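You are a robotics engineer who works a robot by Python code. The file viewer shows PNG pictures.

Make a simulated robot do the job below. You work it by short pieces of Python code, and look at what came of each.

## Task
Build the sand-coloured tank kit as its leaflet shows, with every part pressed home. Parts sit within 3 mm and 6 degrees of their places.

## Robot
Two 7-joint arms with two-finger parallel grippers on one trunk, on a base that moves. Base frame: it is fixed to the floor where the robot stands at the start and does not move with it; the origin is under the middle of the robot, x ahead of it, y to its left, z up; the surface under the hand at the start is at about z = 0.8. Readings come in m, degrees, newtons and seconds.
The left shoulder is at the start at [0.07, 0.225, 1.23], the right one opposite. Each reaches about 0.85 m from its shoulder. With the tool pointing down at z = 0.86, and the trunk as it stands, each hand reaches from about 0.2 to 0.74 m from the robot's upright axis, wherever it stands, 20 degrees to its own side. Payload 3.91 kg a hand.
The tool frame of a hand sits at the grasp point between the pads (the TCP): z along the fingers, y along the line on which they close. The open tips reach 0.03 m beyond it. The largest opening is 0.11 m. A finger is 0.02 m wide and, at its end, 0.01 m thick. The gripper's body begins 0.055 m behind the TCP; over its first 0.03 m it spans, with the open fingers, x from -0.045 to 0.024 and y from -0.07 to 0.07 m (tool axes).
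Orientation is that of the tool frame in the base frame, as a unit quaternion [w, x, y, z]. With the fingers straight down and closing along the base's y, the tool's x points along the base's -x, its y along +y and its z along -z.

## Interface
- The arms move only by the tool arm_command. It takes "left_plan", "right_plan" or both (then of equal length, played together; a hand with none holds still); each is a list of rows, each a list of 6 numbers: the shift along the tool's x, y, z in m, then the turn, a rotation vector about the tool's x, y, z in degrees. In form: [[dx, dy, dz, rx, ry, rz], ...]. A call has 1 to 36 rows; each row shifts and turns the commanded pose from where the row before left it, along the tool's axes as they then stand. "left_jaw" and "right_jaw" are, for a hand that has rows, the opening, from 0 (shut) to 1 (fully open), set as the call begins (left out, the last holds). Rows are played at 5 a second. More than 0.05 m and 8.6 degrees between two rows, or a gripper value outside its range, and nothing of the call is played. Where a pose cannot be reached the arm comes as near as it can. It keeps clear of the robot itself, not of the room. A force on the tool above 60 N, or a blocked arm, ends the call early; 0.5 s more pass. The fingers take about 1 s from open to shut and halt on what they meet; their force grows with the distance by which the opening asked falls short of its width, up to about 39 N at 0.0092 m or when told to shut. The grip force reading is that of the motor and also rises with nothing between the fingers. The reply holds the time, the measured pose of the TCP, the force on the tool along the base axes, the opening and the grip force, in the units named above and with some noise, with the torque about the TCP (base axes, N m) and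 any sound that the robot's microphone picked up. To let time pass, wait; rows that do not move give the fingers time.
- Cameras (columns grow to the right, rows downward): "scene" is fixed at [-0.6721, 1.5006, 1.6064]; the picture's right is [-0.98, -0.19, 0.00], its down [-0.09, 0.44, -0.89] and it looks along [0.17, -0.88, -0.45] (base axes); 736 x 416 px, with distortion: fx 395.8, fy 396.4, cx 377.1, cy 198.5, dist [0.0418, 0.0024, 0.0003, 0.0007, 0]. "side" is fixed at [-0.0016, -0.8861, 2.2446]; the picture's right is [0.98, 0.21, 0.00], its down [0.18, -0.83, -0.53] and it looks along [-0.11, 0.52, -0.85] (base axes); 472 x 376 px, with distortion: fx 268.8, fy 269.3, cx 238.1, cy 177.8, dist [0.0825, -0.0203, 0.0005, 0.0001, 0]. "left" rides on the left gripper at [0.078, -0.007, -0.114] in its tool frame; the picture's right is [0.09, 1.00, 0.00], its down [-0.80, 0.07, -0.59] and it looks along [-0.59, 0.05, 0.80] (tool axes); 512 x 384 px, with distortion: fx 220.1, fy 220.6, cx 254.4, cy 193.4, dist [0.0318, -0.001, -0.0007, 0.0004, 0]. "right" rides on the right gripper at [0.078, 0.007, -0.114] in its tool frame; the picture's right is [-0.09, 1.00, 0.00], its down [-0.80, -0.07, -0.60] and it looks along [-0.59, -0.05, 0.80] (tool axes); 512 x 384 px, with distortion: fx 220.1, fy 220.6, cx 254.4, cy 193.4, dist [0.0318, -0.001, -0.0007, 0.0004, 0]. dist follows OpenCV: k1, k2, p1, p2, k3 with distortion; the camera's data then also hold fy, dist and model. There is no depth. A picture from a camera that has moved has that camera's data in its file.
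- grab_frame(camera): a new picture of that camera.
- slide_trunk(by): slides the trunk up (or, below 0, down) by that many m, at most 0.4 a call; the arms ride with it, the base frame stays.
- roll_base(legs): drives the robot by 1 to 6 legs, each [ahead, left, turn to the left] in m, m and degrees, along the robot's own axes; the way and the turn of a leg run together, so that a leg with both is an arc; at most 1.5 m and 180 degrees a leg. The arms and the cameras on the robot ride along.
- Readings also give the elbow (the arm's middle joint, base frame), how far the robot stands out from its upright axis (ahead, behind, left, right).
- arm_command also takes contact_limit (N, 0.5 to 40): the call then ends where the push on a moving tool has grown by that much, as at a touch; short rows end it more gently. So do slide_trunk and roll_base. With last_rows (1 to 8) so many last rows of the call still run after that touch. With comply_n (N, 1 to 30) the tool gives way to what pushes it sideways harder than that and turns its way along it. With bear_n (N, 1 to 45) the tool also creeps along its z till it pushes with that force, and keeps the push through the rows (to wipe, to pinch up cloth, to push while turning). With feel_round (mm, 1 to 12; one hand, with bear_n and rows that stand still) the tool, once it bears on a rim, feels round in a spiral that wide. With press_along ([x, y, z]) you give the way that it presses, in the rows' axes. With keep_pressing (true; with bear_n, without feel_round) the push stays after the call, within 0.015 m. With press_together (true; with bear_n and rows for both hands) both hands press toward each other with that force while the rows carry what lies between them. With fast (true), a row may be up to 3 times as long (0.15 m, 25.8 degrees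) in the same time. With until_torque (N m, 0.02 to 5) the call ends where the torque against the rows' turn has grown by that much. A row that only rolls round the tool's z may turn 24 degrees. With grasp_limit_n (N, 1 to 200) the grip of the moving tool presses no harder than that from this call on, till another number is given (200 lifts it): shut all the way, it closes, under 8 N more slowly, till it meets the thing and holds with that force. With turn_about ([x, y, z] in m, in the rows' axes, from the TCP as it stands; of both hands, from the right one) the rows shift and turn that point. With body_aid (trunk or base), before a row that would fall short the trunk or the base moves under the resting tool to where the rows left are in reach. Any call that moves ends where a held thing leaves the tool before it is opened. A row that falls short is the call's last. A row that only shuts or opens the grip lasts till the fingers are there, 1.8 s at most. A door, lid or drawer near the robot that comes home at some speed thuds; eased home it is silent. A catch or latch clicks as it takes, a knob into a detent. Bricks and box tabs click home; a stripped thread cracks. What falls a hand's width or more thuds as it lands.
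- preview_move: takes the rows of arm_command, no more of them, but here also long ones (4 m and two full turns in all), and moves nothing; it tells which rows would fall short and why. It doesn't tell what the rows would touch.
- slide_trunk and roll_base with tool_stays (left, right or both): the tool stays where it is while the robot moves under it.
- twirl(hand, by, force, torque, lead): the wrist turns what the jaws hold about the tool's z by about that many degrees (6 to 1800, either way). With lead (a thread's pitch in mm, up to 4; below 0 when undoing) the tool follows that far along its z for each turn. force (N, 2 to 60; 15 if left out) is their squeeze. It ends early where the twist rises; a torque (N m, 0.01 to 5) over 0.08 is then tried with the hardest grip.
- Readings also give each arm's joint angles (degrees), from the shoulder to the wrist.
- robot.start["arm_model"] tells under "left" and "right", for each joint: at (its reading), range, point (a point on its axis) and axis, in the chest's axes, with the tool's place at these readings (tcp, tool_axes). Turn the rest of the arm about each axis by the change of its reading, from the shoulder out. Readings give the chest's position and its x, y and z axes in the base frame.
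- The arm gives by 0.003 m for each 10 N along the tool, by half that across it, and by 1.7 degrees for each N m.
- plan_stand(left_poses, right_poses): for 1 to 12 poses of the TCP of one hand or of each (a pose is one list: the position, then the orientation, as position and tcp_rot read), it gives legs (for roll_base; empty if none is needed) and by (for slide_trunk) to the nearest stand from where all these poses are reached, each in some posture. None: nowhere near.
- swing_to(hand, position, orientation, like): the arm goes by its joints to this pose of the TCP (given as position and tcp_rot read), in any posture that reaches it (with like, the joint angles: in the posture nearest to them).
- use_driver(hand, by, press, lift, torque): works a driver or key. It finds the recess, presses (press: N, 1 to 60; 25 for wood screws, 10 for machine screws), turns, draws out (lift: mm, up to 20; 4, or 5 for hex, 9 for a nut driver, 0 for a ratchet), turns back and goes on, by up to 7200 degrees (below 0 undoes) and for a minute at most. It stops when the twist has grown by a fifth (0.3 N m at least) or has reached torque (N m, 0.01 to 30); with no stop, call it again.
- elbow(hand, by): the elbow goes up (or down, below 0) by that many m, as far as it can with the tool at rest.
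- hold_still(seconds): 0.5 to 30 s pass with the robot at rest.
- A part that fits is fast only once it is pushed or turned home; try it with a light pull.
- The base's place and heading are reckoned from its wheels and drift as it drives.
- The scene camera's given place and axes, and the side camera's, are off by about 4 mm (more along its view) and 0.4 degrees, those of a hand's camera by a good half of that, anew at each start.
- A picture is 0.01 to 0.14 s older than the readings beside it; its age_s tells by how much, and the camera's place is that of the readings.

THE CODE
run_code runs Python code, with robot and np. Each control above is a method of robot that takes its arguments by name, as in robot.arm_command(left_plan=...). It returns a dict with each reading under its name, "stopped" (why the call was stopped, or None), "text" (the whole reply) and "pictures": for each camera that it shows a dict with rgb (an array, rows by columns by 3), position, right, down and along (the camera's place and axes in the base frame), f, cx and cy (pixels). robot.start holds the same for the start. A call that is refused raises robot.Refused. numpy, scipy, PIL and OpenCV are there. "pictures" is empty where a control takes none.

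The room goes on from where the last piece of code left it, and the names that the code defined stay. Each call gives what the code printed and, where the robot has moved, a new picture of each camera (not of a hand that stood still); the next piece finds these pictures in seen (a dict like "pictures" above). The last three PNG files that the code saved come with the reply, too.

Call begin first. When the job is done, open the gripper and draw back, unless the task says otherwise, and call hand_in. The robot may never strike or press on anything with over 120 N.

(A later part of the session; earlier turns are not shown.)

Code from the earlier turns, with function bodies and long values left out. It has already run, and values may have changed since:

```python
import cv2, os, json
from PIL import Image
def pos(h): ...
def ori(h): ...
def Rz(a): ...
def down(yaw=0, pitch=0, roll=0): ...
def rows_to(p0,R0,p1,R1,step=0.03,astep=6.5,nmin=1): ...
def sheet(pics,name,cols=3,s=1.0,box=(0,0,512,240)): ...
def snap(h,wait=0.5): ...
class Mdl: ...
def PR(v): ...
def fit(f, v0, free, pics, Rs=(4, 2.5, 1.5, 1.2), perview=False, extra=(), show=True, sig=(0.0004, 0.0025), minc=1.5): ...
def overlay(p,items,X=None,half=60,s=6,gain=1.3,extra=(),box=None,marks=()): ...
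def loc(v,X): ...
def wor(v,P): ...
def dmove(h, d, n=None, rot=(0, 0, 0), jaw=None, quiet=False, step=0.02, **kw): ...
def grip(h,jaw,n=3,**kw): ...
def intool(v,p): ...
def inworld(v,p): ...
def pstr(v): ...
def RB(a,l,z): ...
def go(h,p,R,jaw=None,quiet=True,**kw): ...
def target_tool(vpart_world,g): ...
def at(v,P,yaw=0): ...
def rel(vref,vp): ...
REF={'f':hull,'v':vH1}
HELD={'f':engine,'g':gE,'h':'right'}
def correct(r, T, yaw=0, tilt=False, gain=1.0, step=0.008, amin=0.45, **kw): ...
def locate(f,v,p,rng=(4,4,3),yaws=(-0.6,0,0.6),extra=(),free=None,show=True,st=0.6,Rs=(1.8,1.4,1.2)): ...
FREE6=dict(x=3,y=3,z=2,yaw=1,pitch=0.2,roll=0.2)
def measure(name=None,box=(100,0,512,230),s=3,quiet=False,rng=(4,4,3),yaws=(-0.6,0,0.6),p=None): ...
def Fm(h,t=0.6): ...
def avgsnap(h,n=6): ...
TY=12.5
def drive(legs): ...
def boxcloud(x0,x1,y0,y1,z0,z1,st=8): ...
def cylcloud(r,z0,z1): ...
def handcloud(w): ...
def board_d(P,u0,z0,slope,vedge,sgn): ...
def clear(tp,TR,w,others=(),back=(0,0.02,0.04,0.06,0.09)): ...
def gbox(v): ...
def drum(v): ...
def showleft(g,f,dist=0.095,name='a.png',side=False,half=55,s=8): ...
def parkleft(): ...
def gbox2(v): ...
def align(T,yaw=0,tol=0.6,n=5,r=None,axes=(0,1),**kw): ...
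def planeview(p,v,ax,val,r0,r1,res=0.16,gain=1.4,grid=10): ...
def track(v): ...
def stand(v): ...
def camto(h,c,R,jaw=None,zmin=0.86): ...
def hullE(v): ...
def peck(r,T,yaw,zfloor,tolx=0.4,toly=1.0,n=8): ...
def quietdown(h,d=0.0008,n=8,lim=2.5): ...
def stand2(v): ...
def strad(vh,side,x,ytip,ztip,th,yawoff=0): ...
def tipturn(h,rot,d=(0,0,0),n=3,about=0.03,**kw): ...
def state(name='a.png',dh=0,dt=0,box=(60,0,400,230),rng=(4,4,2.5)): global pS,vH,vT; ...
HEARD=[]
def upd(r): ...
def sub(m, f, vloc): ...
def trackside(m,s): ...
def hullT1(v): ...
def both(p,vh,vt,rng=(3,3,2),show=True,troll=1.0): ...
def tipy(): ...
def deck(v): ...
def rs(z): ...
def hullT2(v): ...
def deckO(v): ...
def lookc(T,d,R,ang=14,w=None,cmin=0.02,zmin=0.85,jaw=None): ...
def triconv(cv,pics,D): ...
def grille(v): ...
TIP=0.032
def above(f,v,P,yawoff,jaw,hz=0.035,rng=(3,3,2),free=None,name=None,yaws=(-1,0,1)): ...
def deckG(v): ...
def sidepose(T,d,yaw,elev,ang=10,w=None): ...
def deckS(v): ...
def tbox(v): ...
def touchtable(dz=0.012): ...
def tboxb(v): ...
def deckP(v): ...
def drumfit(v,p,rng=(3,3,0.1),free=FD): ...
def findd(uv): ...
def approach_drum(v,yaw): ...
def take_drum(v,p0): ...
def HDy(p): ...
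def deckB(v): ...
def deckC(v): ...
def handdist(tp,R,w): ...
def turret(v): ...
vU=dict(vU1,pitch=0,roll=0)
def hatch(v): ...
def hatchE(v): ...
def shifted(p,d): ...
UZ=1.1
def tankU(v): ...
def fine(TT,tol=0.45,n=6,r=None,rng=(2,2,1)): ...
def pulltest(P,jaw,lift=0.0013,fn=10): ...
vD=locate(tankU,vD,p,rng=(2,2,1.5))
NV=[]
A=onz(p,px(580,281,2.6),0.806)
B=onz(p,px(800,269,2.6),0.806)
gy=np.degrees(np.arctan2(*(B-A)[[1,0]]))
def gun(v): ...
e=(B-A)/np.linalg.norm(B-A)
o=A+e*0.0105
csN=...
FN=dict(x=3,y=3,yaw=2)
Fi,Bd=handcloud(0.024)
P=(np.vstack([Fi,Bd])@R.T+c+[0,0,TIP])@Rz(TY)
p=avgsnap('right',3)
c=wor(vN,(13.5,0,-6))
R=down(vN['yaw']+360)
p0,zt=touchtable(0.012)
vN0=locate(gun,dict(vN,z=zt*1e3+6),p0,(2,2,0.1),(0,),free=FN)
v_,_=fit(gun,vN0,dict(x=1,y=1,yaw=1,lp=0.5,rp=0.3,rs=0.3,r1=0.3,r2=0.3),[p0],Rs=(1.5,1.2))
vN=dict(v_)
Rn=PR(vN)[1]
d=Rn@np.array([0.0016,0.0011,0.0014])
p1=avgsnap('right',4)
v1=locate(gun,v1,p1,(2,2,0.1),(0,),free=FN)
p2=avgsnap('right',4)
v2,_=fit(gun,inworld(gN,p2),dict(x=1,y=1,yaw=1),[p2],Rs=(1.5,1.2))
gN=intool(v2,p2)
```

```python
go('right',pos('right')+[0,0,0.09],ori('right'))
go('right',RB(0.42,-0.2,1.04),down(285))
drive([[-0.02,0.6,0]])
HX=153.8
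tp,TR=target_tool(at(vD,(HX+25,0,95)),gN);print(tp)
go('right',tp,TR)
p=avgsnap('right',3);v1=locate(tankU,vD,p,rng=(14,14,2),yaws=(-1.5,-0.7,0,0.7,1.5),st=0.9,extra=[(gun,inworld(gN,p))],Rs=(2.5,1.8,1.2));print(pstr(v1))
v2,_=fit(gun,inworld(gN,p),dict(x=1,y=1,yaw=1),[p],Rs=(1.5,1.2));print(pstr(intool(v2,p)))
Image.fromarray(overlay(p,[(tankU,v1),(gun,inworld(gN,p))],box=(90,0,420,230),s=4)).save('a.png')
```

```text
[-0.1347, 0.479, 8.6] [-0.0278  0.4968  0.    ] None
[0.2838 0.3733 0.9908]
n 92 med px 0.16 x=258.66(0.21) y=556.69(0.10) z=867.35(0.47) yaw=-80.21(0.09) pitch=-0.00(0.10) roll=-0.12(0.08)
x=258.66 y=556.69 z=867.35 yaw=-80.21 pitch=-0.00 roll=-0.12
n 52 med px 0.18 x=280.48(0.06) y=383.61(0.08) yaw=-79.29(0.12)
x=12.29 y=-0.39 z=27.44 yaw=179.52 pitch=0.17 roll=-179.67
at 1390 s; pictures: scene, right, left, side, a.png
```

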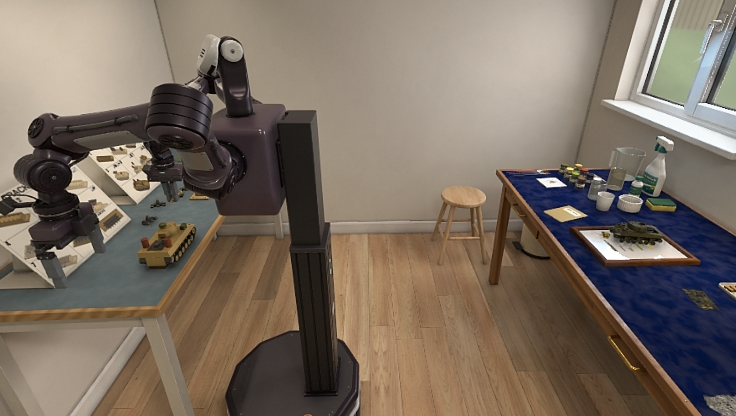

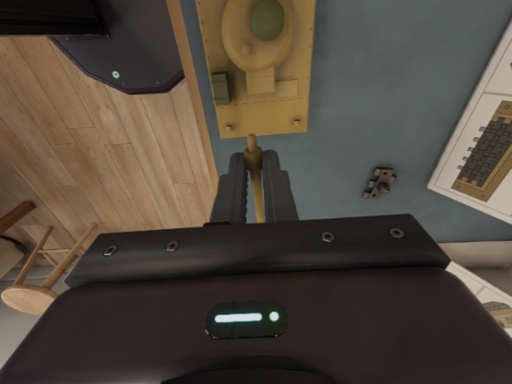

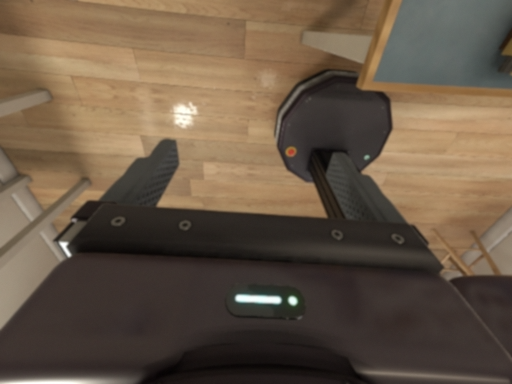

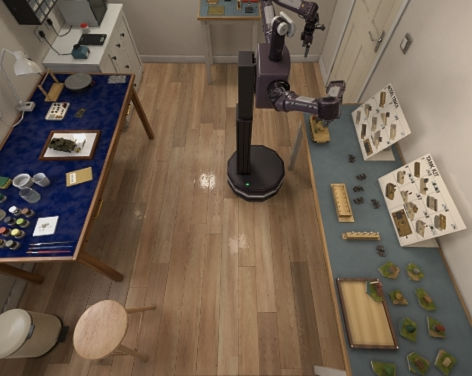

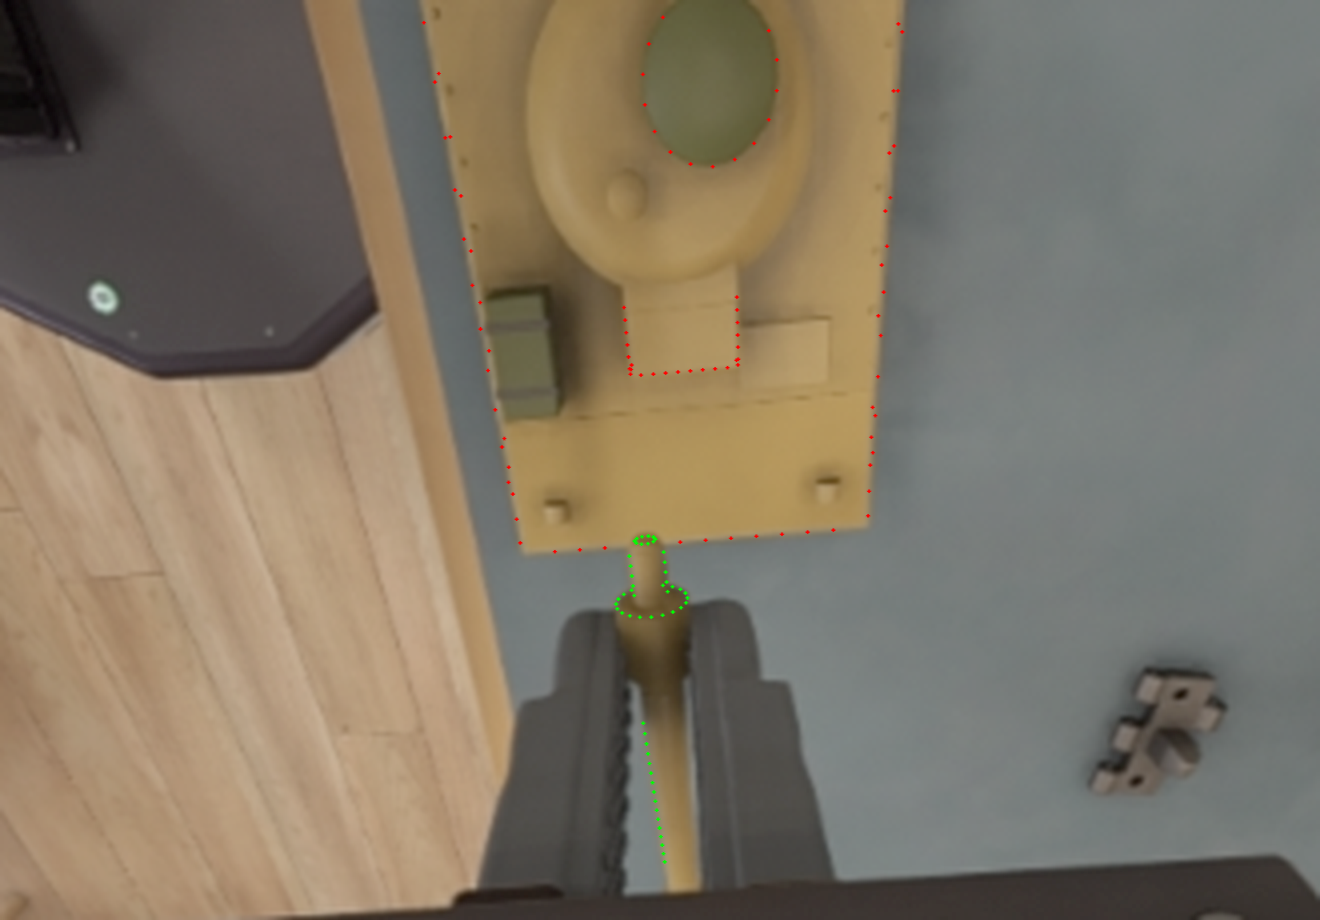

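```python
vD=dict(v1,pitch=0,roll=0);gN.update(x=12.25,y=-0.42,yaw=179.5)
def tankG(v):
    m=tankU(v);m.rect(150.85-12.8,150.85+12.8,-43.8,-30.2,14,[10,6,10,6]);return m
HELD.update(f=gun,g=gN,h='right');REF.update(f=tankG,v=vD,z=867.3)
tp,TR=target_tool(at(vD,(HX+14,0.4,45),0.4),gN);go('right',tp,TR)
r=measure(rng=(3,3,2))
correct(r,(HX+4,0.4,37),0.4,tilt=True)
p=avgsnap('right',4);r=measure('a.png',box=(90,0,420,230),s=4,rng=(2,2,2),p=p)
Image.fromarray(planeview(p,REF['v'],2,26.9,(130,170),(-20,20),res=0.05,gain=1.2,grid=2)).save('b.png')
```

```text
n 108 med px 0.28 x=258.33(0.20) y=557.25(0.10) z=867.76(0.44) yaw=-79.75(0.08) pitch=-0.11(0.13) roll=-0.39(0.08)
  part in ref: x=166.65 y=1.31 z=42.21 yaw=0.04 pitch=0.06 roll=0.37 F [1.0, -0.1, -1.0]
n 116 med px 0.30 x=256.87(0.18) y=556.99(0.10) z=867.83(0.37) yaw=-79.80(0.07) pitch=-0.11(0.12) roll=-0.33(0.09)
  part in ref: x=157.64 y=-1.28 z=37.08 yaw=0.17 pitch=0.17 roll=-0.31 F [-0.5, 0.2, 0.1]
at 1394 s; pictures: scene, right, side, a.png, b.png
```

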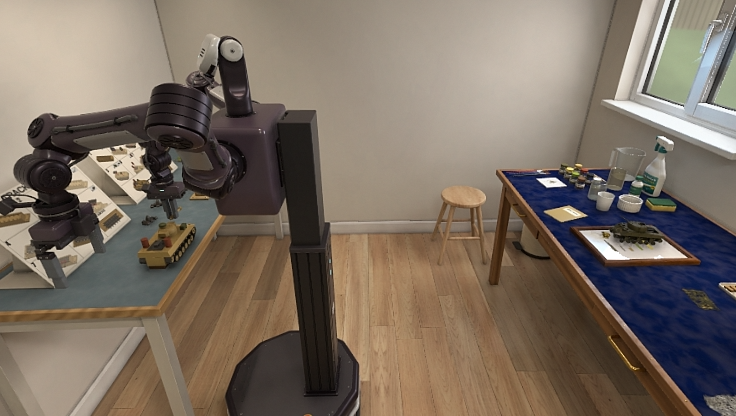

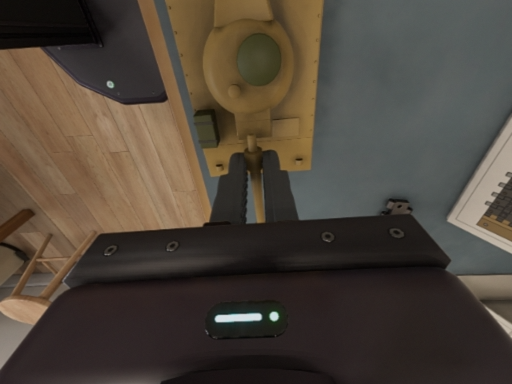

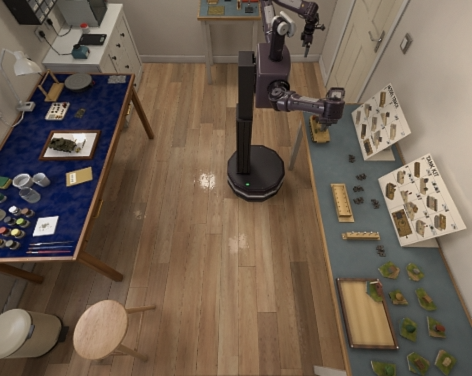

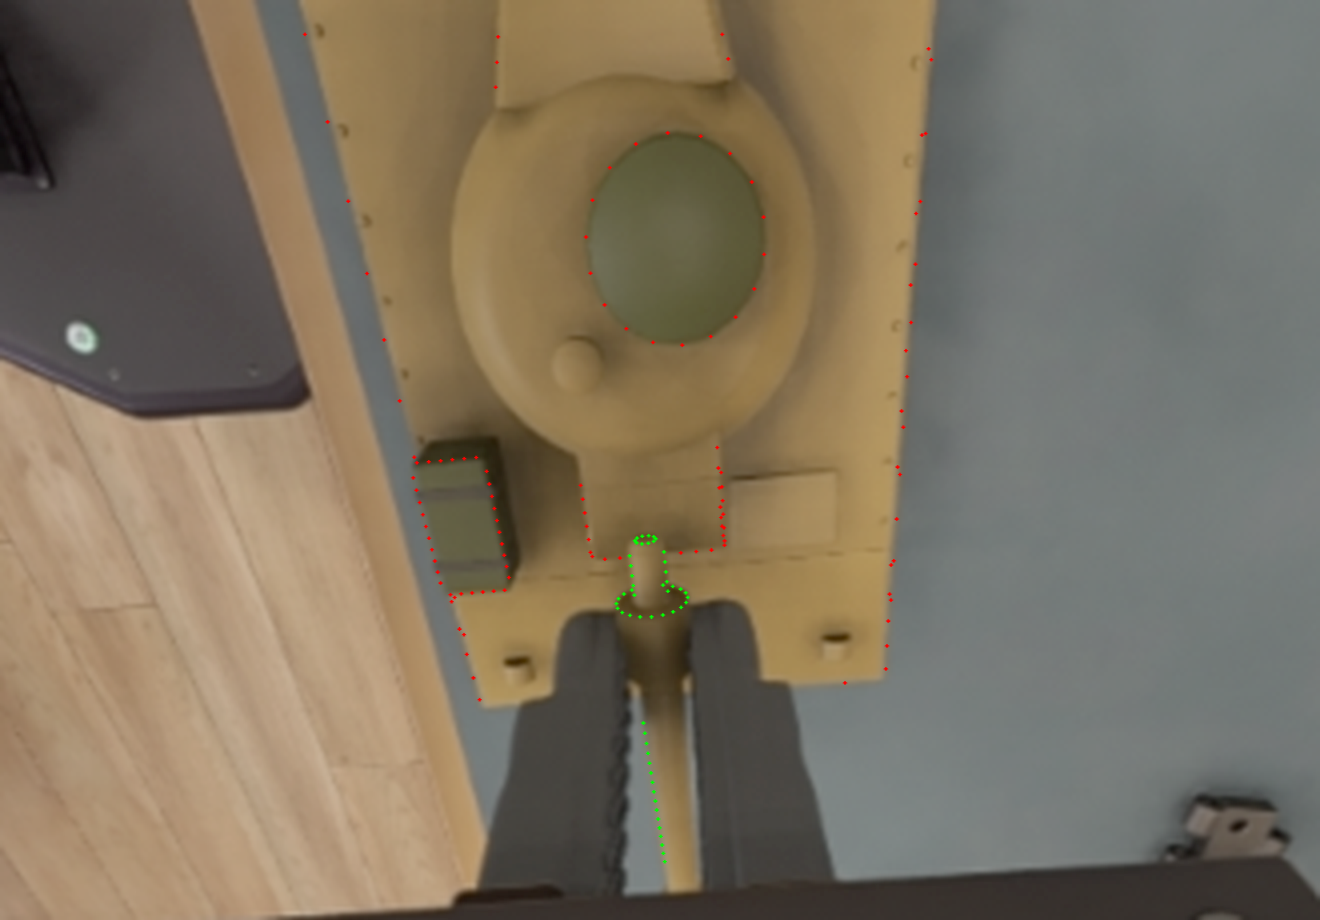

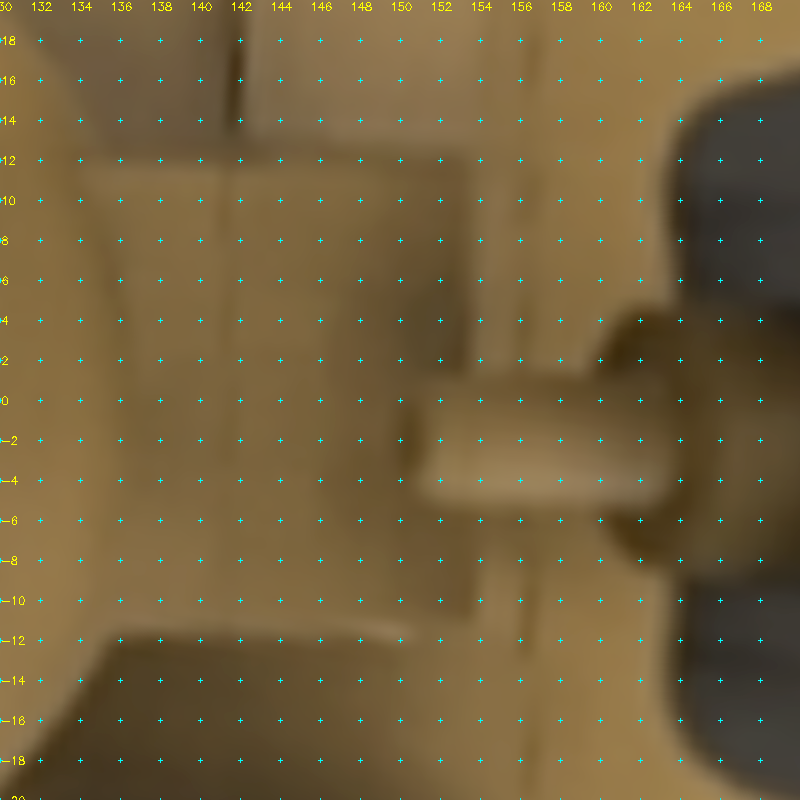

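```python
def tankH(v):
    m=Mdl();H=19.6;wt=47
    for s in(-1,1):
        m.seg((70,s*wt,0),(168,s*wt,0),26,0.02);m.seg((168,s*wt,0),(210,s*51.6,-H+1.4),8)
        m.seg((137,v['my']+s*v['mw'],26.9),(153,v['my']+s*v['mw'],26.9),7)
        m.seg((112.1+vU['xb'],v['by']+s*vU['wb'],vU['zb']+UZ),(112.1+vU['xb2'],v['by']+s*vU['wb2'],vU['zb2']+UZ),6)
    m.seg((210,-51,-H+1.4),(210,51,-H+1.4),16)
    m.circ((v['hx'],v['hy'],45.0),v['hr'],n=30)
    m.rect(v['tx']-v['ta'],v['tx']+v['ta'],v['tyy']-v['tb'],v['tyy']+v['tb'],14,[10,6,10,6])
    m.block(138.2,163.5,-43.8,-30.2,0,13.8)
    return m
vG0=dict(REF['v'],my=0.25,mw=11.9,by=-0.3,hx=106.05,hy=6.95,hr=11.3,tx=150.85,tyy=-37,ta=12.6,tb=6.7,pitch=0,roll=0)
vG0,_=fit(tankH,vG0,dict(x=2,y=2,z=1.5,yaw=0.5,pitch=0.15,roll=0.15,my=0.3,mw=0.3,by=0.4,hx=0.4,hy=0.4,hr=0.3,tx=0.4,tyy=0.4,ta=0.4,tb=0.4),[p],Rs=(1.8,1.3,1.1),extra=[(gun,inworld(gN,p))])
REF.update(f=tankH,v=vG0,z=vG0['z']);FREE6.update(pitch=0.08,roll=0.08,z=2)
r=measure(p=p,rng=(1.5,1.5,1.5))
correct(r,(HX+3.5,0.3,34),0.3)
r=measure(rng=(2,2,1.5))
dmove('right',[0,0,-0.008],10,contact_limit=1.8)
for i in range(5):
    f=Fm('right',0.8);print(f)
    if f[2]>0.7: break
    dmove('right',[0,0,-0.0006],2,quiet=True)
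pT=avgsnap('right',4);r=measure('a.png',box=(90,0,420,230),s=4,rng=(2,2,1.5),p=pT);zT=r['z']
v2,_=fit(gun,inworld(gN,pT),dict(x=1,y=1,yaw=1),[pT],Rs=(1.5,1.2));print(pstr(intool(v2,pT)))
```

```text
n 133 med px 0.09 x=257.65(0.13) y=556.93(0.24) z=867.76(0.29) yaw=-80.09(0.06) pitch=0.07(0.11) roll=-0.00(0.13) my=0.05(0.12) mw=11.80(0.07) by=-0.31(0.15) hx=105.72(0.26) hy=6.93(0.13) hr=11.46(0.03) tx=151.35(0.24) tyy=-37.03(0.10) ta=12.70(0.08) tb=6.60(0.08)
n 133 med px 0.09 x=257.67(0.10) y=556.91(0.06) z=867.69(0.19) yaw=-80.10(0.05) pitch=0.04(0.06) roll=0.00(0.05)
  part in ref: x=157.33 y=-1.03 z=37.64 yaw=0.47 pitch=0.02 roll=-0.64 F [-0.5, 0.2, 0.1]
n 134 med px 0.12 x=257.95(0.10) y=557.94(0.06) z=867.70(0.19) yaw=-80.17(0.05) pitch=0.02(0.06) roll=-0.02(0.05)
  part in ref: x=156.71 y=-0.11 z=34.47 yaw=0.46 pitch=-0.01 roll=-0.62 F [-0.3, 0.2, 0.3]
right p=[0.2891 0.3887 0.9222] z=[-0.017  0.001 -1.   ] yaw=279.8 F=[-0.5, 0.0, 1.4] M=[0.0, 0.02, -0.01] w=0.0109 gf=26.3 | stopped in row 10 (right hand): the force on the tool changed by as much as was asked; the commanded pose now lies on the row's line, as far along as the tool got
[-0.36 -0.02  1.31]
n 132 med px 0.10 x=259.71(0.09) y=556.75(0.06) z=867.63(0.17) yaw=-80.14(0.04) pitch=0.02(0.06) roll=-0.05(0.05)
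  part in ref: x=158.16 y=-0.57 z=27.24 yaw=0.42 pitch=0.01 roll=-0.51 F [0.1, -0.8, 1.3]
n 53 med px 0.14 x=286.18(0.06) y=401.06(0.07) yaw=-79.75(0.11)
x=12.50 y=-0.46 z=27.44 yaw=179.53 pitch=0.17 roll=-179.67
at 1399 s; pictures: scene, right, side, a.png
```

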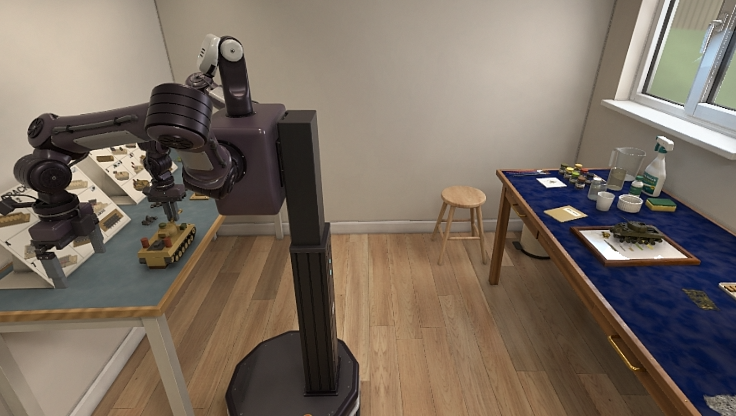

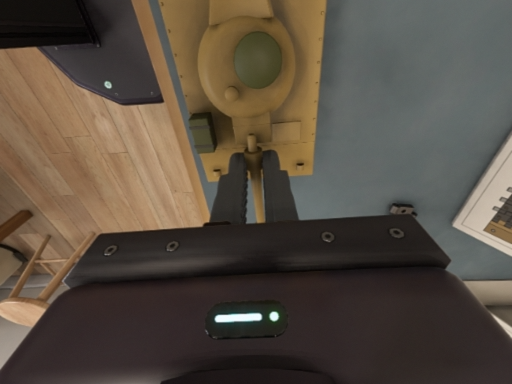

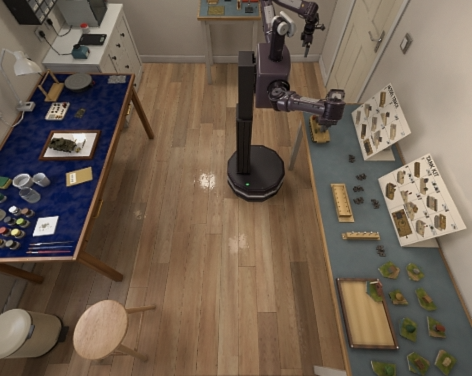

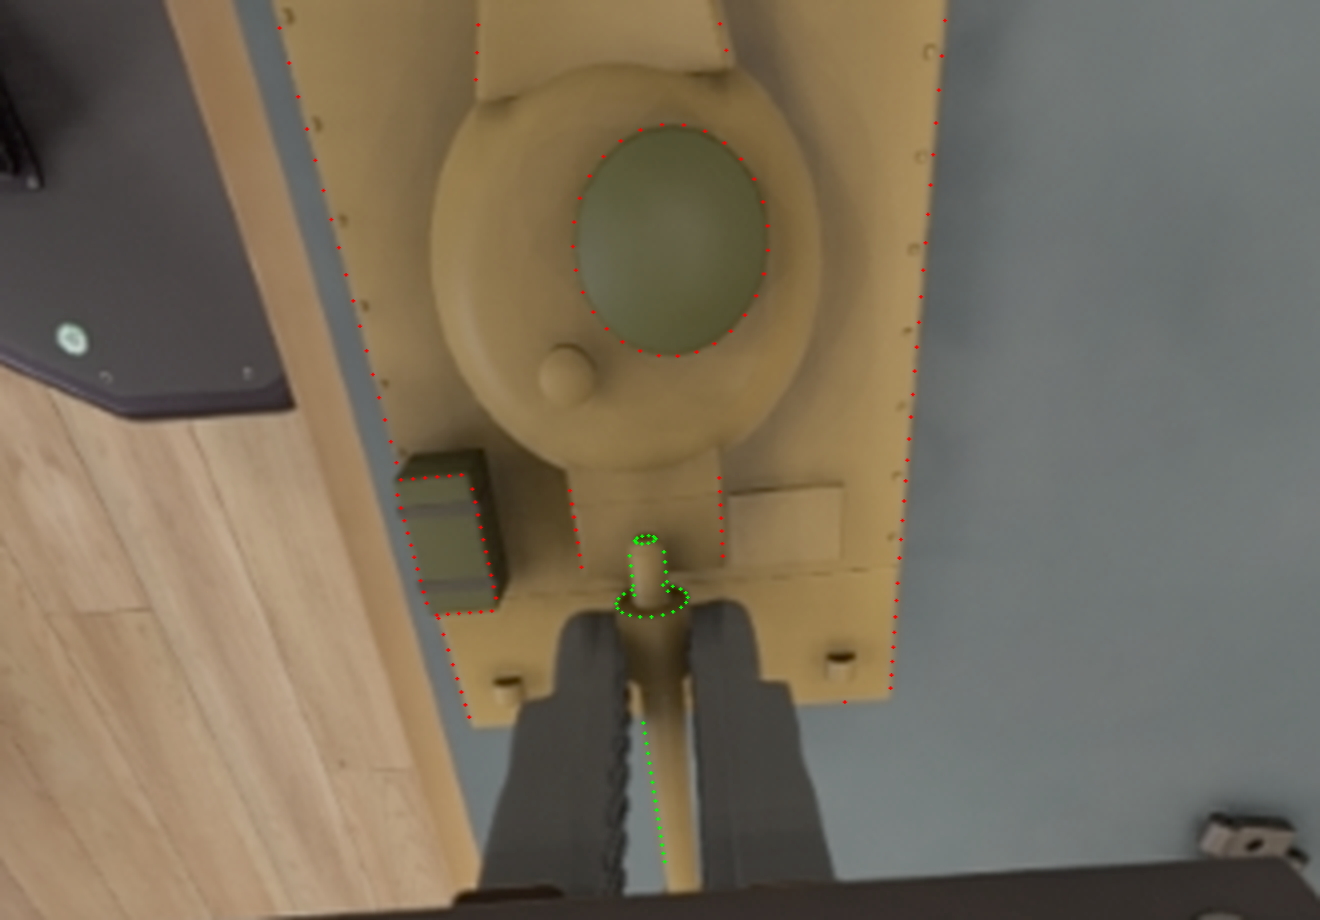

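```python
S_=[]
for dz in(0.0005,0.0004,0.0004,0.0004,-0.0005,-0.0005,-0.0005,-0.0005):
    dmove('right',[0,0,dz],2,quiet=True)
    f=Fm('right',1.2);q=avgsnap('right',3)
    r=measure(p=q,rng=(1.5,1.5,1.2),quiet=True,yaws=(0,));S_.append((r['z'],f[2],q['tp'][2]))
    if f[2]>2.5: break
print(np.round(S_,4))
```

```text
part in ref: x=158.16 y=-0.56 z=27.21 yaw=0.41 pitch=0.01 roll=-0.51 F [0.3, -0.8, 1.4]
  part in ref: x=157.52 y=0.41 z=27.43 yaw=0.47 pitch=-0.03 roll=-0.54 F [0.1, 0.0, -0.8]
  part in ref: x=157.69 y=-0.59 z=28.14 yaw=0.43 pitch=-0.01 roll=-0.54 F [0.6, -0.7, 0.6]
  part in ref: x=157.39 y=0.45 z=29.12 yaw=0.49 pitch=0.01 roll=-0.61 F [-0.3, -0.1, -0.6]
  part in ref: x=157.39 y=0.44 z=29.10 yaw=0.50 pitch=0.01 roll=-0.61 F [0.8, 0.2, -0.5]
  part in ref: x=158.02 y=-0.16 z=28.13 yaw=0.45 pitch=-0.05 roll=-0.54 F [0.4, -0.1, 0.8]
  part in ref: x=158.02 y=-0.15 z=28.12 yaw=0.46 pitch=-0.05 roll=-0.54 F [0.1, 0.1, -0.4]
  part in ref: x=158.72 y=0.51 z=27.74 yaw=0.48 pitch=-0.01 roll=-0.57 F [0.0, -1.0, 0.6]
[[27.205   1.14    0.9222]
 [27.4296 -0.21    0.9225]
 [28.1356 -0.11    0.9224]
 [29.1238 -0.05    0.9238]
 [29.1008 -0.09    0.9238]
 [28.1335 -0.01    0.924 ]
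 [28.125   0.06    0.924 ]
 [27.7405  0.12    0.924 ]]
at 1417 s; pictures: scene, side
```

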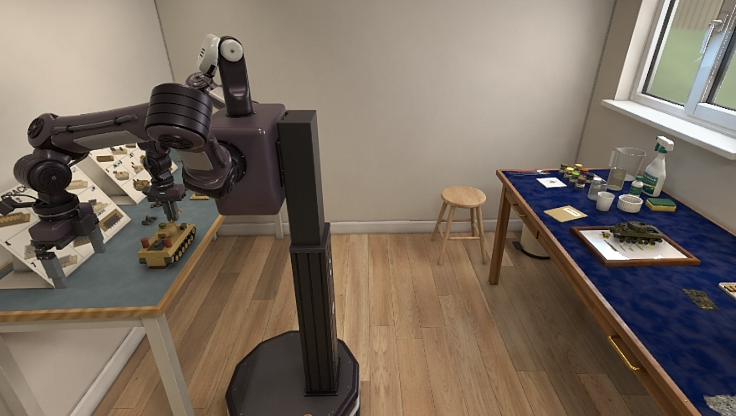

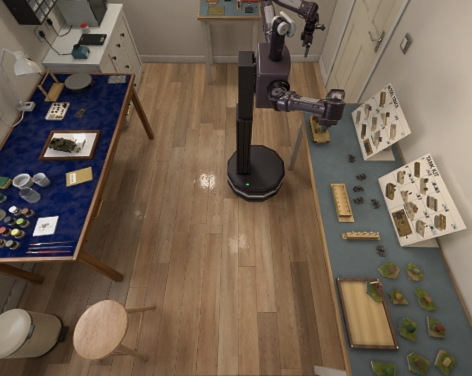

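```python
ZH=15.55;YH=0.15
correct(r,(HX+15,YH,29.5),0.4);r=measure(rng=(2.5,2.5,2))
correct(r,(HX+14.5,YH,ZH+0.5),0.4,contact_limit=3);r=measure(rng=(2.5,2.5,2))
def fineyz(x,r,tol=0.4,n=8):
    for i in range(n):
        if np.hypot(r['y']-YH,r['z']-ZH)<tol and abs(r['x']-x)<1.5: break
        correct(r,(x,YH,ZH),0.4,gain=0.6);r=measure(quiet=True,rng=(2,2,1.5),yaws=(0,))
    return r
r=fineyz(HX+13,r)
r=measure('a.png',box=(90,0,420,230),s=4,rng=(1.5,1.5,1.2),p=avgsnap('right',3))
```

```text
n 119 med px 0.11 x=258.86(0.12) y=557.17(0.06) z=867.97(0.20) yaw=-80.14(0.05) pitch=0.06(0.06) roll=0.05(0.05)
  part in ref: x=168.87 y=0.22 z=29.01 yaw=0.48 pitch=-0.08 roll=-0.57 F [0.1, 0.4, 0.0]
n 121 med px 0.10 x=258.66(0.10) y=556.57(0.05) z=867.07(0.18) yaw=-80.16(0.04) pitch=-0.06(0.06) roll=-0.13(0.04)
  part in ref: x=168.12 y=0.05 z=16.44 yaw=0.40 pitch=-0.03 roll=-0.44 F [-0.5, -0.4, 0.0]
  part in ref: x=167.03 y=-0.53 z=15.73 yaw=0.41 pitch=0.03 roll=-0.45 F [0.3, 0.0, -0.2]
  part in ref: x=167.36 y=0.49 z=16.14 yaw=0.43 pitch=0.07 roll=-0.47 F [0.1, 1.0, -0.5]
  part in ref: x=166.63 y=0.41 z=14.70 yaw=0.40 pitch=0.03 roll=-0.42 F [0.0, 0.4, 0.7]
  part in ref: x=165.95 y=0.46 z=15.22 yaw=0.39 pitch=-0.02 roll=-0.42 F [0.7, 0.2, 0.0]
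  part in ref: x=165.96 y=0.44 z=15.17 yaw=0.40 pitch=-0.03 roll=-0.43 F [-0.1, 0.1, -0.3]
  part in ref: x=167.30 y=-0.52 z=15.56 yaw=0.38 pitch=-0.02 roll=-0.41 F [-0.4, 0.0, 0.6]
  part in ref: x=166.56 y=-0.51 z=16.01 yaw=0.44 pitch=-0.00 roll=-0.48 F [0.4, 0.1, 0.4]
  part in ref: x=167.20 y=0.52 z=15.88 yaw=0.42 pitch=0.05 roll=-0.50 F [0.5, -0.1, 0.5]
n 119 med px 0.11 x=258.02(0.11) y=557.04(0.05) z=867.78(0.18) yaw=-80.15(0.04) pitch=0.02(0.06) roll=-0.18(0.04)
  part in ref: x=167.14 y=0.34 z=15.91 yaw=0.44 pitch=0.05 roll=-0.50 F [0.1, -0.2, 0.8]
at 1429 s; pictures: scene, right, side, a.png
```

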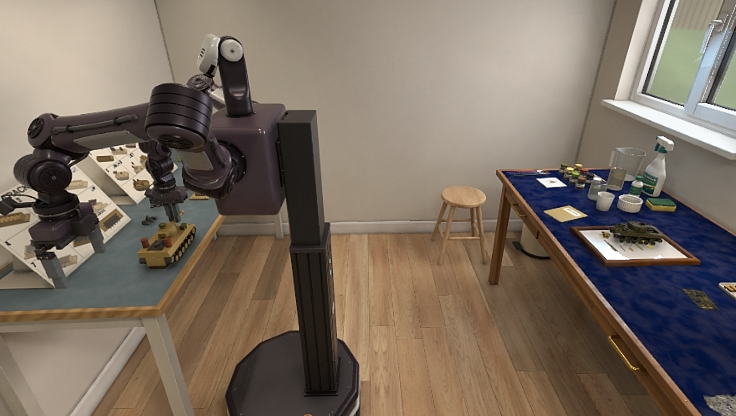

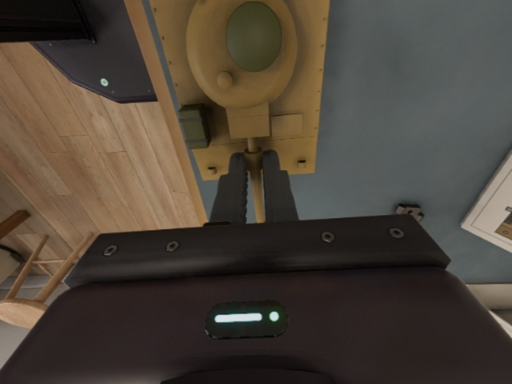

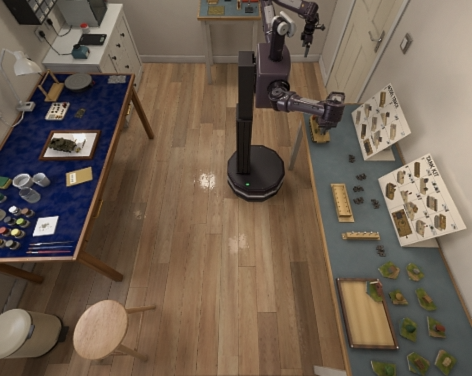

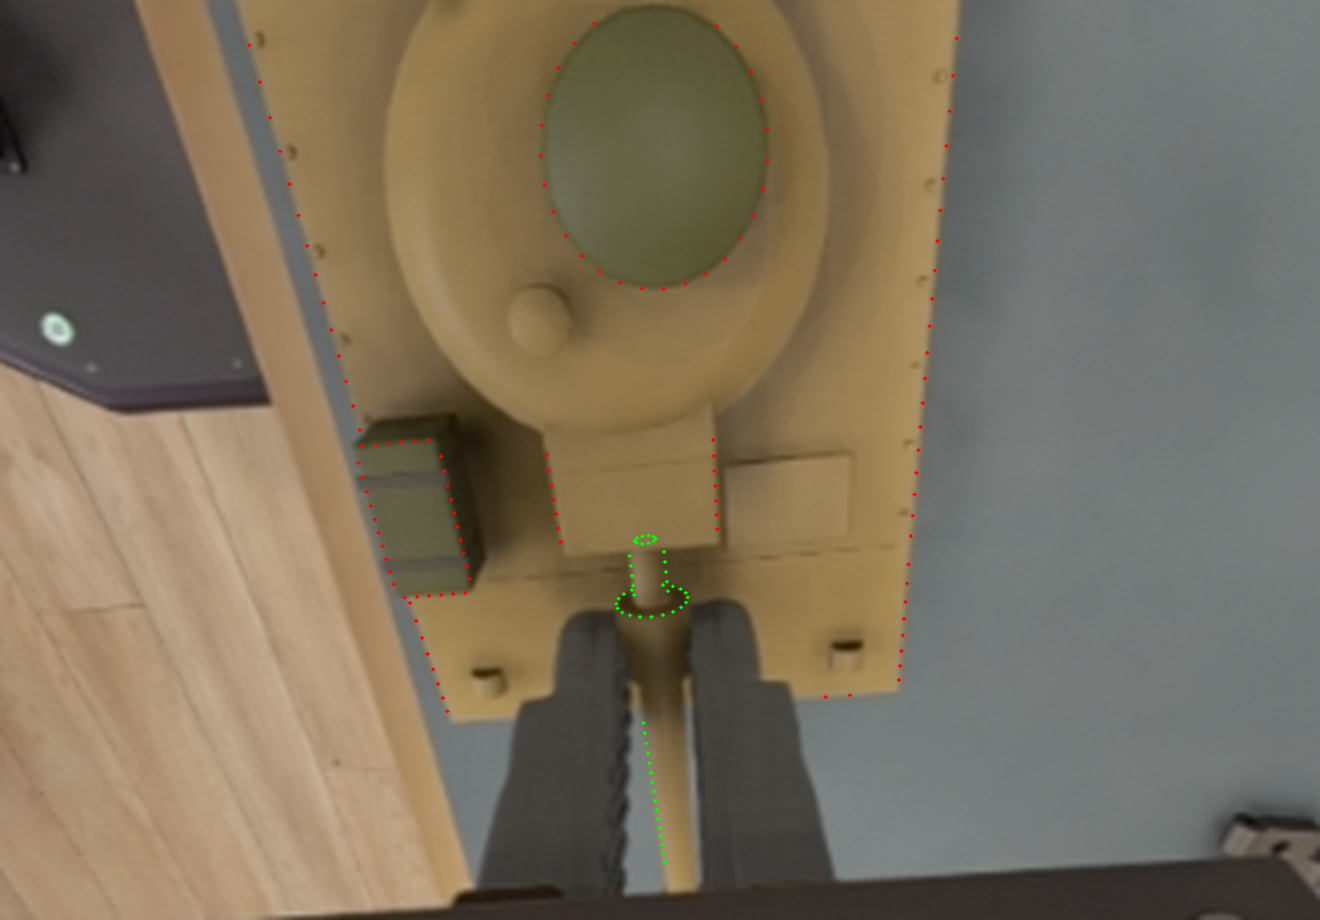

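```python
nH=len(HEARD);Rt=PR(REF['v'])[1];v00=dict(REF['v'])
for i in range(7):
    x0=r['x']
    d=np.array([-2.5,np.clip((YH-r['y'])*0.4,-0.4,0.4) if x0>HX+9 else 0,np.clip((ZH-r['z'])*0.4,-0.4,0.4) if x0>HX+9 else 0])
    dmove('right',Rt@d*1e-3,3,quiet=True,contact_limit=3)
    f=Fm('right',0.7)@Rt
    r=measure(quiet=True,rng=(3,2,1.5),yaws=(0,));print('   F tank axes',np.round(f,2),'tank moved',np.round(loc(v00,PR(REF['v'])[0]),1))
    if len(HEARD)>nH or (x0-r['x']<0.8 and f[0]>0.8): break
r=measure('a.png',box=(90,0,420,230),s=4,rng=(1.5,1.5,1.2),p=avgsnap('right',3))
```

```text
part in ref: x=165.13 y=0.12 z=15.83 yaw=0.53 pitch=-0.01 roll=-0.46 F [0.4, -0.2, -2.0]
   F tank axes [ 0.08  0.   -1.47] tank moved [-1.8  0.2  0.6]
  part in ref: x=165.21 y=0.11 z=15.85 yaw=0.50 pitch=-0.04 roll=-0.48 F [0.4, 0.3, -1.5]
   F tank axes [ 0.24  0.09 -1.54] tank moved [-4.5 -1.  -0.5]
  part in ref: x=165.25 y=0.08 z=15.88 yaw=0.46 pitch=-0.06 roll=-0.45 F [0.0, 0.1, -1.8]
   F tank axes [ 0.01 -0.12 -1.49] tank moved [-6.7  0.2 -0.8]
  part in ref: x=165.27 y=0.07 z=15.88 yaw=0.43 pitch=-0.03 roll=-0.46 F [-0.1, -0.1, -1.8]
   F tank axes [ 0.11  0.15 -1.71] tank moved [-8.3  1.5 -0.2]
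  part in ref: x=165.30 y=0.10 z=15.94 yaw=0.59 pitch=-0.13 roll=-0.42 F [-1.0, 0.0, -0.6]
   F tank axes [ 0.21  0.28 -1.53] tank moved [-9.6  1.  -0.6]
  part in ref: x=164.21 y=0.12 z=15.79 yaw=0.60 pitch=0.01 roll=-0.45 F [0.0, -0.6, 1.0]
   F tank axes [0.62 0.2  0.83] tank moved [-12.   -0.8  -0.6]
  part in ref: x=163.52 y=0.11 z=15.71 yaw=0.60 pitch=0.05 roll=-0.45 F [-0.1, -0.3, 1.9]
   F tank axes [0.84 0.03 1.52] tank moved [-14.2   0.7  -0.8]
n 123 med px 0.12 x=256.23(0.10) y=571.15(0.05) z=867.04(0.18) yaw=-80.27(0.04) pitch=-0.02(0.06) roll=-0.20(0.04)
  part in ref: x=163.52 y=0.11 z=15.71 yaw=0.60 pitch=0.05 roll=-0.45 F [-1.0, -1.0, 0.6]
at 1445 s; pictures: scene, right, side, a.png
```

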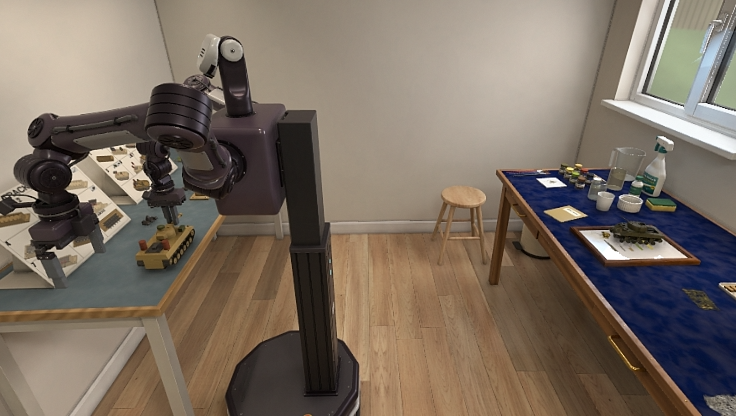

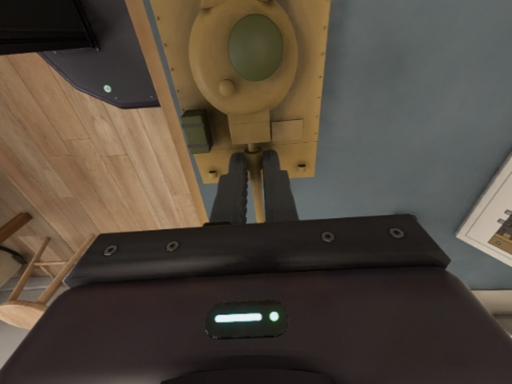

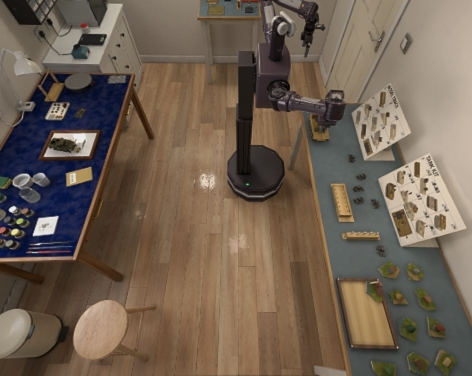

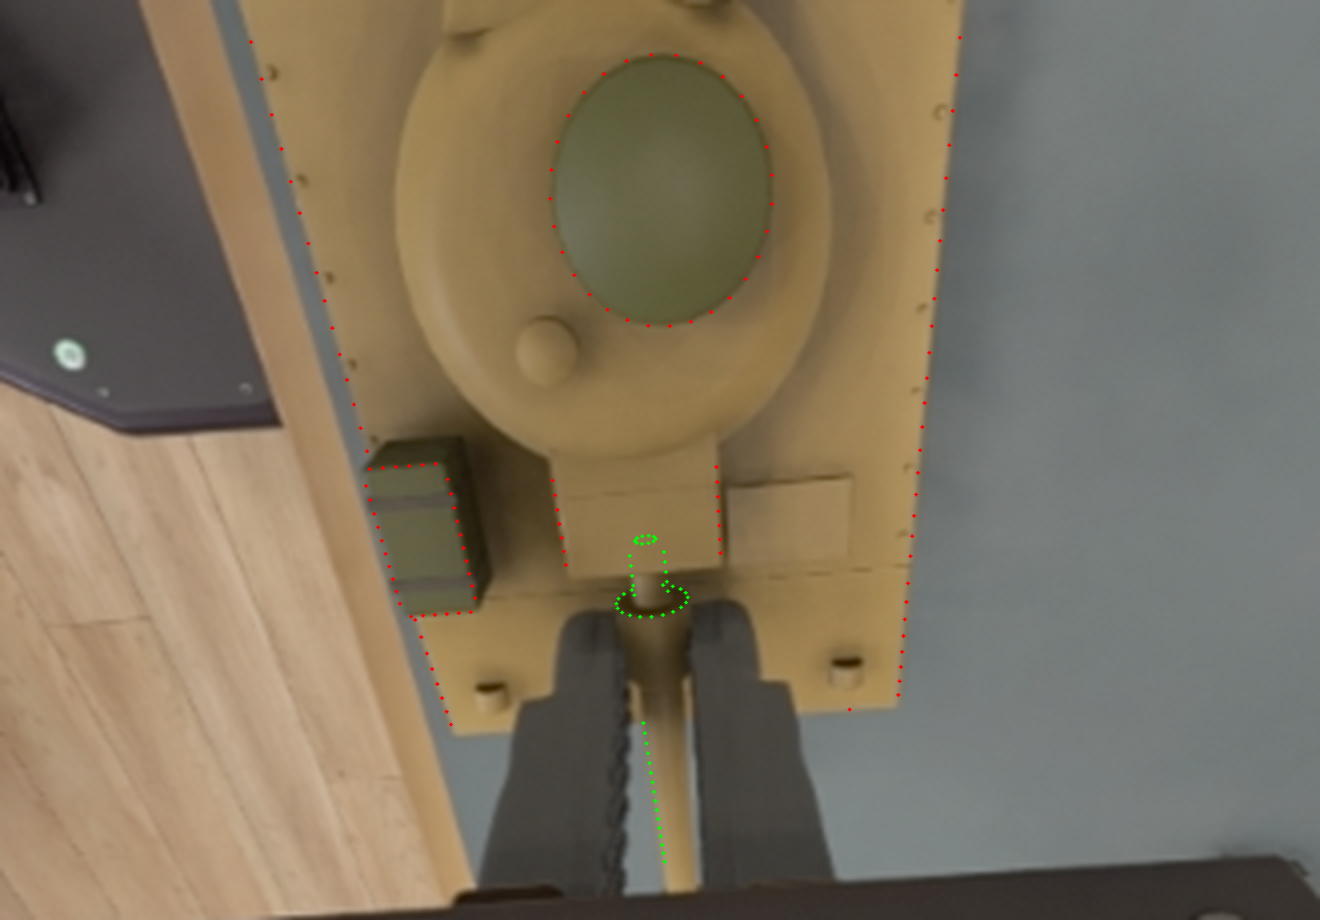

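```python
dmove('right',[0,0,0.0004],2,quiet=True);print(Fm('right',0.8)@Rt)
r=measure(quiet=True,rng=(2,2,1.5),yaws=(0,))
vD=dict(vD,**{k:REF['v'][k] for k in('x','y','z','yaw')});vD.update(pitch=0,roll=0)
RL=down(vD['yaw']+360,35)
def mindist(tpL,RL_,wL=0.0):
    Fi,B=handcloud(wL);L=np.vstack([Fi,B*[1,-1,1]])@RL_.T+tpL
    Fi,B=handcloud(0.011);Rr=np.vstack([Fi,B])@ori('right').T+pos('right')
    from scipy.spatial import cKDTree
    t,Rd=PR(vD);Pl=(L-t)@Rd*1e3
    def boxd(lo,hi): return np.linalg.norm(np.maximum(np.maximum(np.array(lo)-Pl,Pl-np.array(hi)),0),axis=1).min()
    return dict(hands=round(1e3*cKDTree(Rr).query(L)[0].min()),deck=round(boxd((0,-52,-70),(213,52,0)),1),drums=round(min(boxd((23,26,0),(45,47,30)),boxd((23,-47,0),(45,-26,30)))),zmin=round(L[:,2].min(),3))
for P in[(-90,0,90),(-55,0,25),(-25,0,9),(-10,0,9)]:
    print(P,mindist(wor(vD,P),RL))
print(pos('left'),robot.preview_move(left_plan=rows_to(pos('left'),ori('left'),wor(vD,(-110,0,130)),RL,0.04,8))['text'])
```

```text
[ 0.6349 -0.0249 -1.2798]
  part in ref: x=163.58 y=0.00 z=15.82 yaw=0.20 pitch=-0.05 roll=-0.41 F [0.2, -0.1, -0.6]
(-90, 0, 90) {'hands': 154, 'deck': np.float64(96.1), 'drums': 98, 'zmin': np.float64(0.926)}
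(-55, 0, 25) {'hands': 129, 'deck': np.float64(30.2), 'drums': 55, 'zmin': np.float64(0.861)}
(-25, 0, 9) {'hands': 111, 'deck': np.float64(0.0), 'drums': 29, 'zmin': np.float64(0.845)}
(-10, 0, 9) {'hands': 99, 'deck': np.float64(0.0), 'drums': 20, 'zmin': np.float64(0.845)}
[0.1012 0.9222 1.1184] every row is in reach
at 1447 s; pictures: scene, side
```

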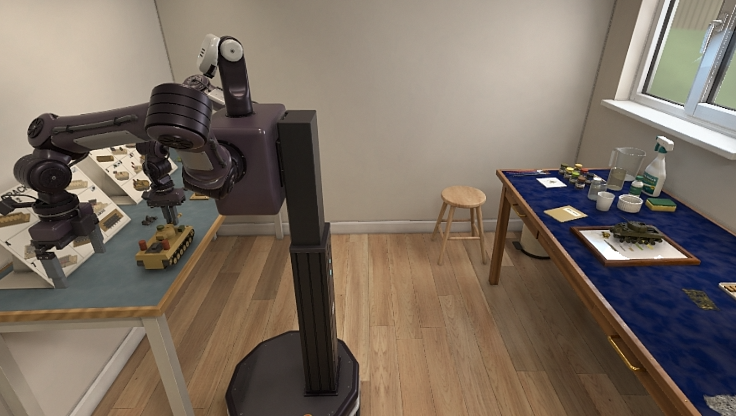

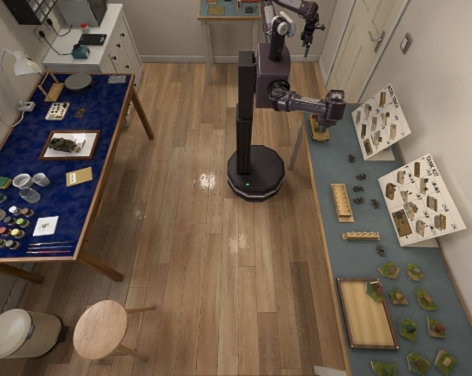

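```python
dmove('right',Rt@np.array([0.003,0,-0.0002]),3,quiet=True)
dmove('right',Rt@np.array([0.006,0,0]),3,quiet=True)
r=measure(quiet=True,rng=(6,2,1.5),yaws=(0,));print(pstr(REF['v']),Fm('right'))
vD=dict(vD,**{k:REF['v'][k] for k in('x','y','z','yaw')})
go('left',wor(vD,(-110,0,130)),RL,jaw=0.0,grasp_limit_n=15)
go('left',wor(vD,(-60,0,25)),RL)
pl=avgsnap('left',4)
vL=locate(tankU,vD,pl,rng=(9,9,9),yaws=(-1,0,1),st=1.0,free=dict(x=4,y=4,z=4,yaw=1,pitch=0.7,roll=0.7),Rs=(3,2,1.5))
print(pstr(rel(vD,vL)),'left tcp in tank',loc(vL,pl['tp']),pos('right'))
Image.fromarray(overlay(pl,[(tankU,vL)],box=(90,0,420,230),s=4)).save('a.png')
```

```text
part in ref: x=172.50 y=-0.75 z=16.00 yaw=-0.19 pitch=-0.06 roll=-0.46 F [0.5, 0.4, -0.4]
x=254.72 y=572.09 z=866.14 yaw=-79.47 pitch=-0.02 roll=-0.14 [-0.29 -0.26 -0.17]
n 10 med px 0.18 x=258.93(0.43) y=562.60(1.19) z=871.81(0.33) yaw=-78.19(0.85) pitch=0.08(0.67) roll=0.17(0.66)
x=10.10 y=2.40 z=5.67 yaw=1.27 pitch=0.08 roll=0.17 left tcp in tank [-71.4422   2.9985  19.8736] [0.2902 0.3897 0.9095]
at 1455 s; pictures: scene, right, left, side, a.png
```

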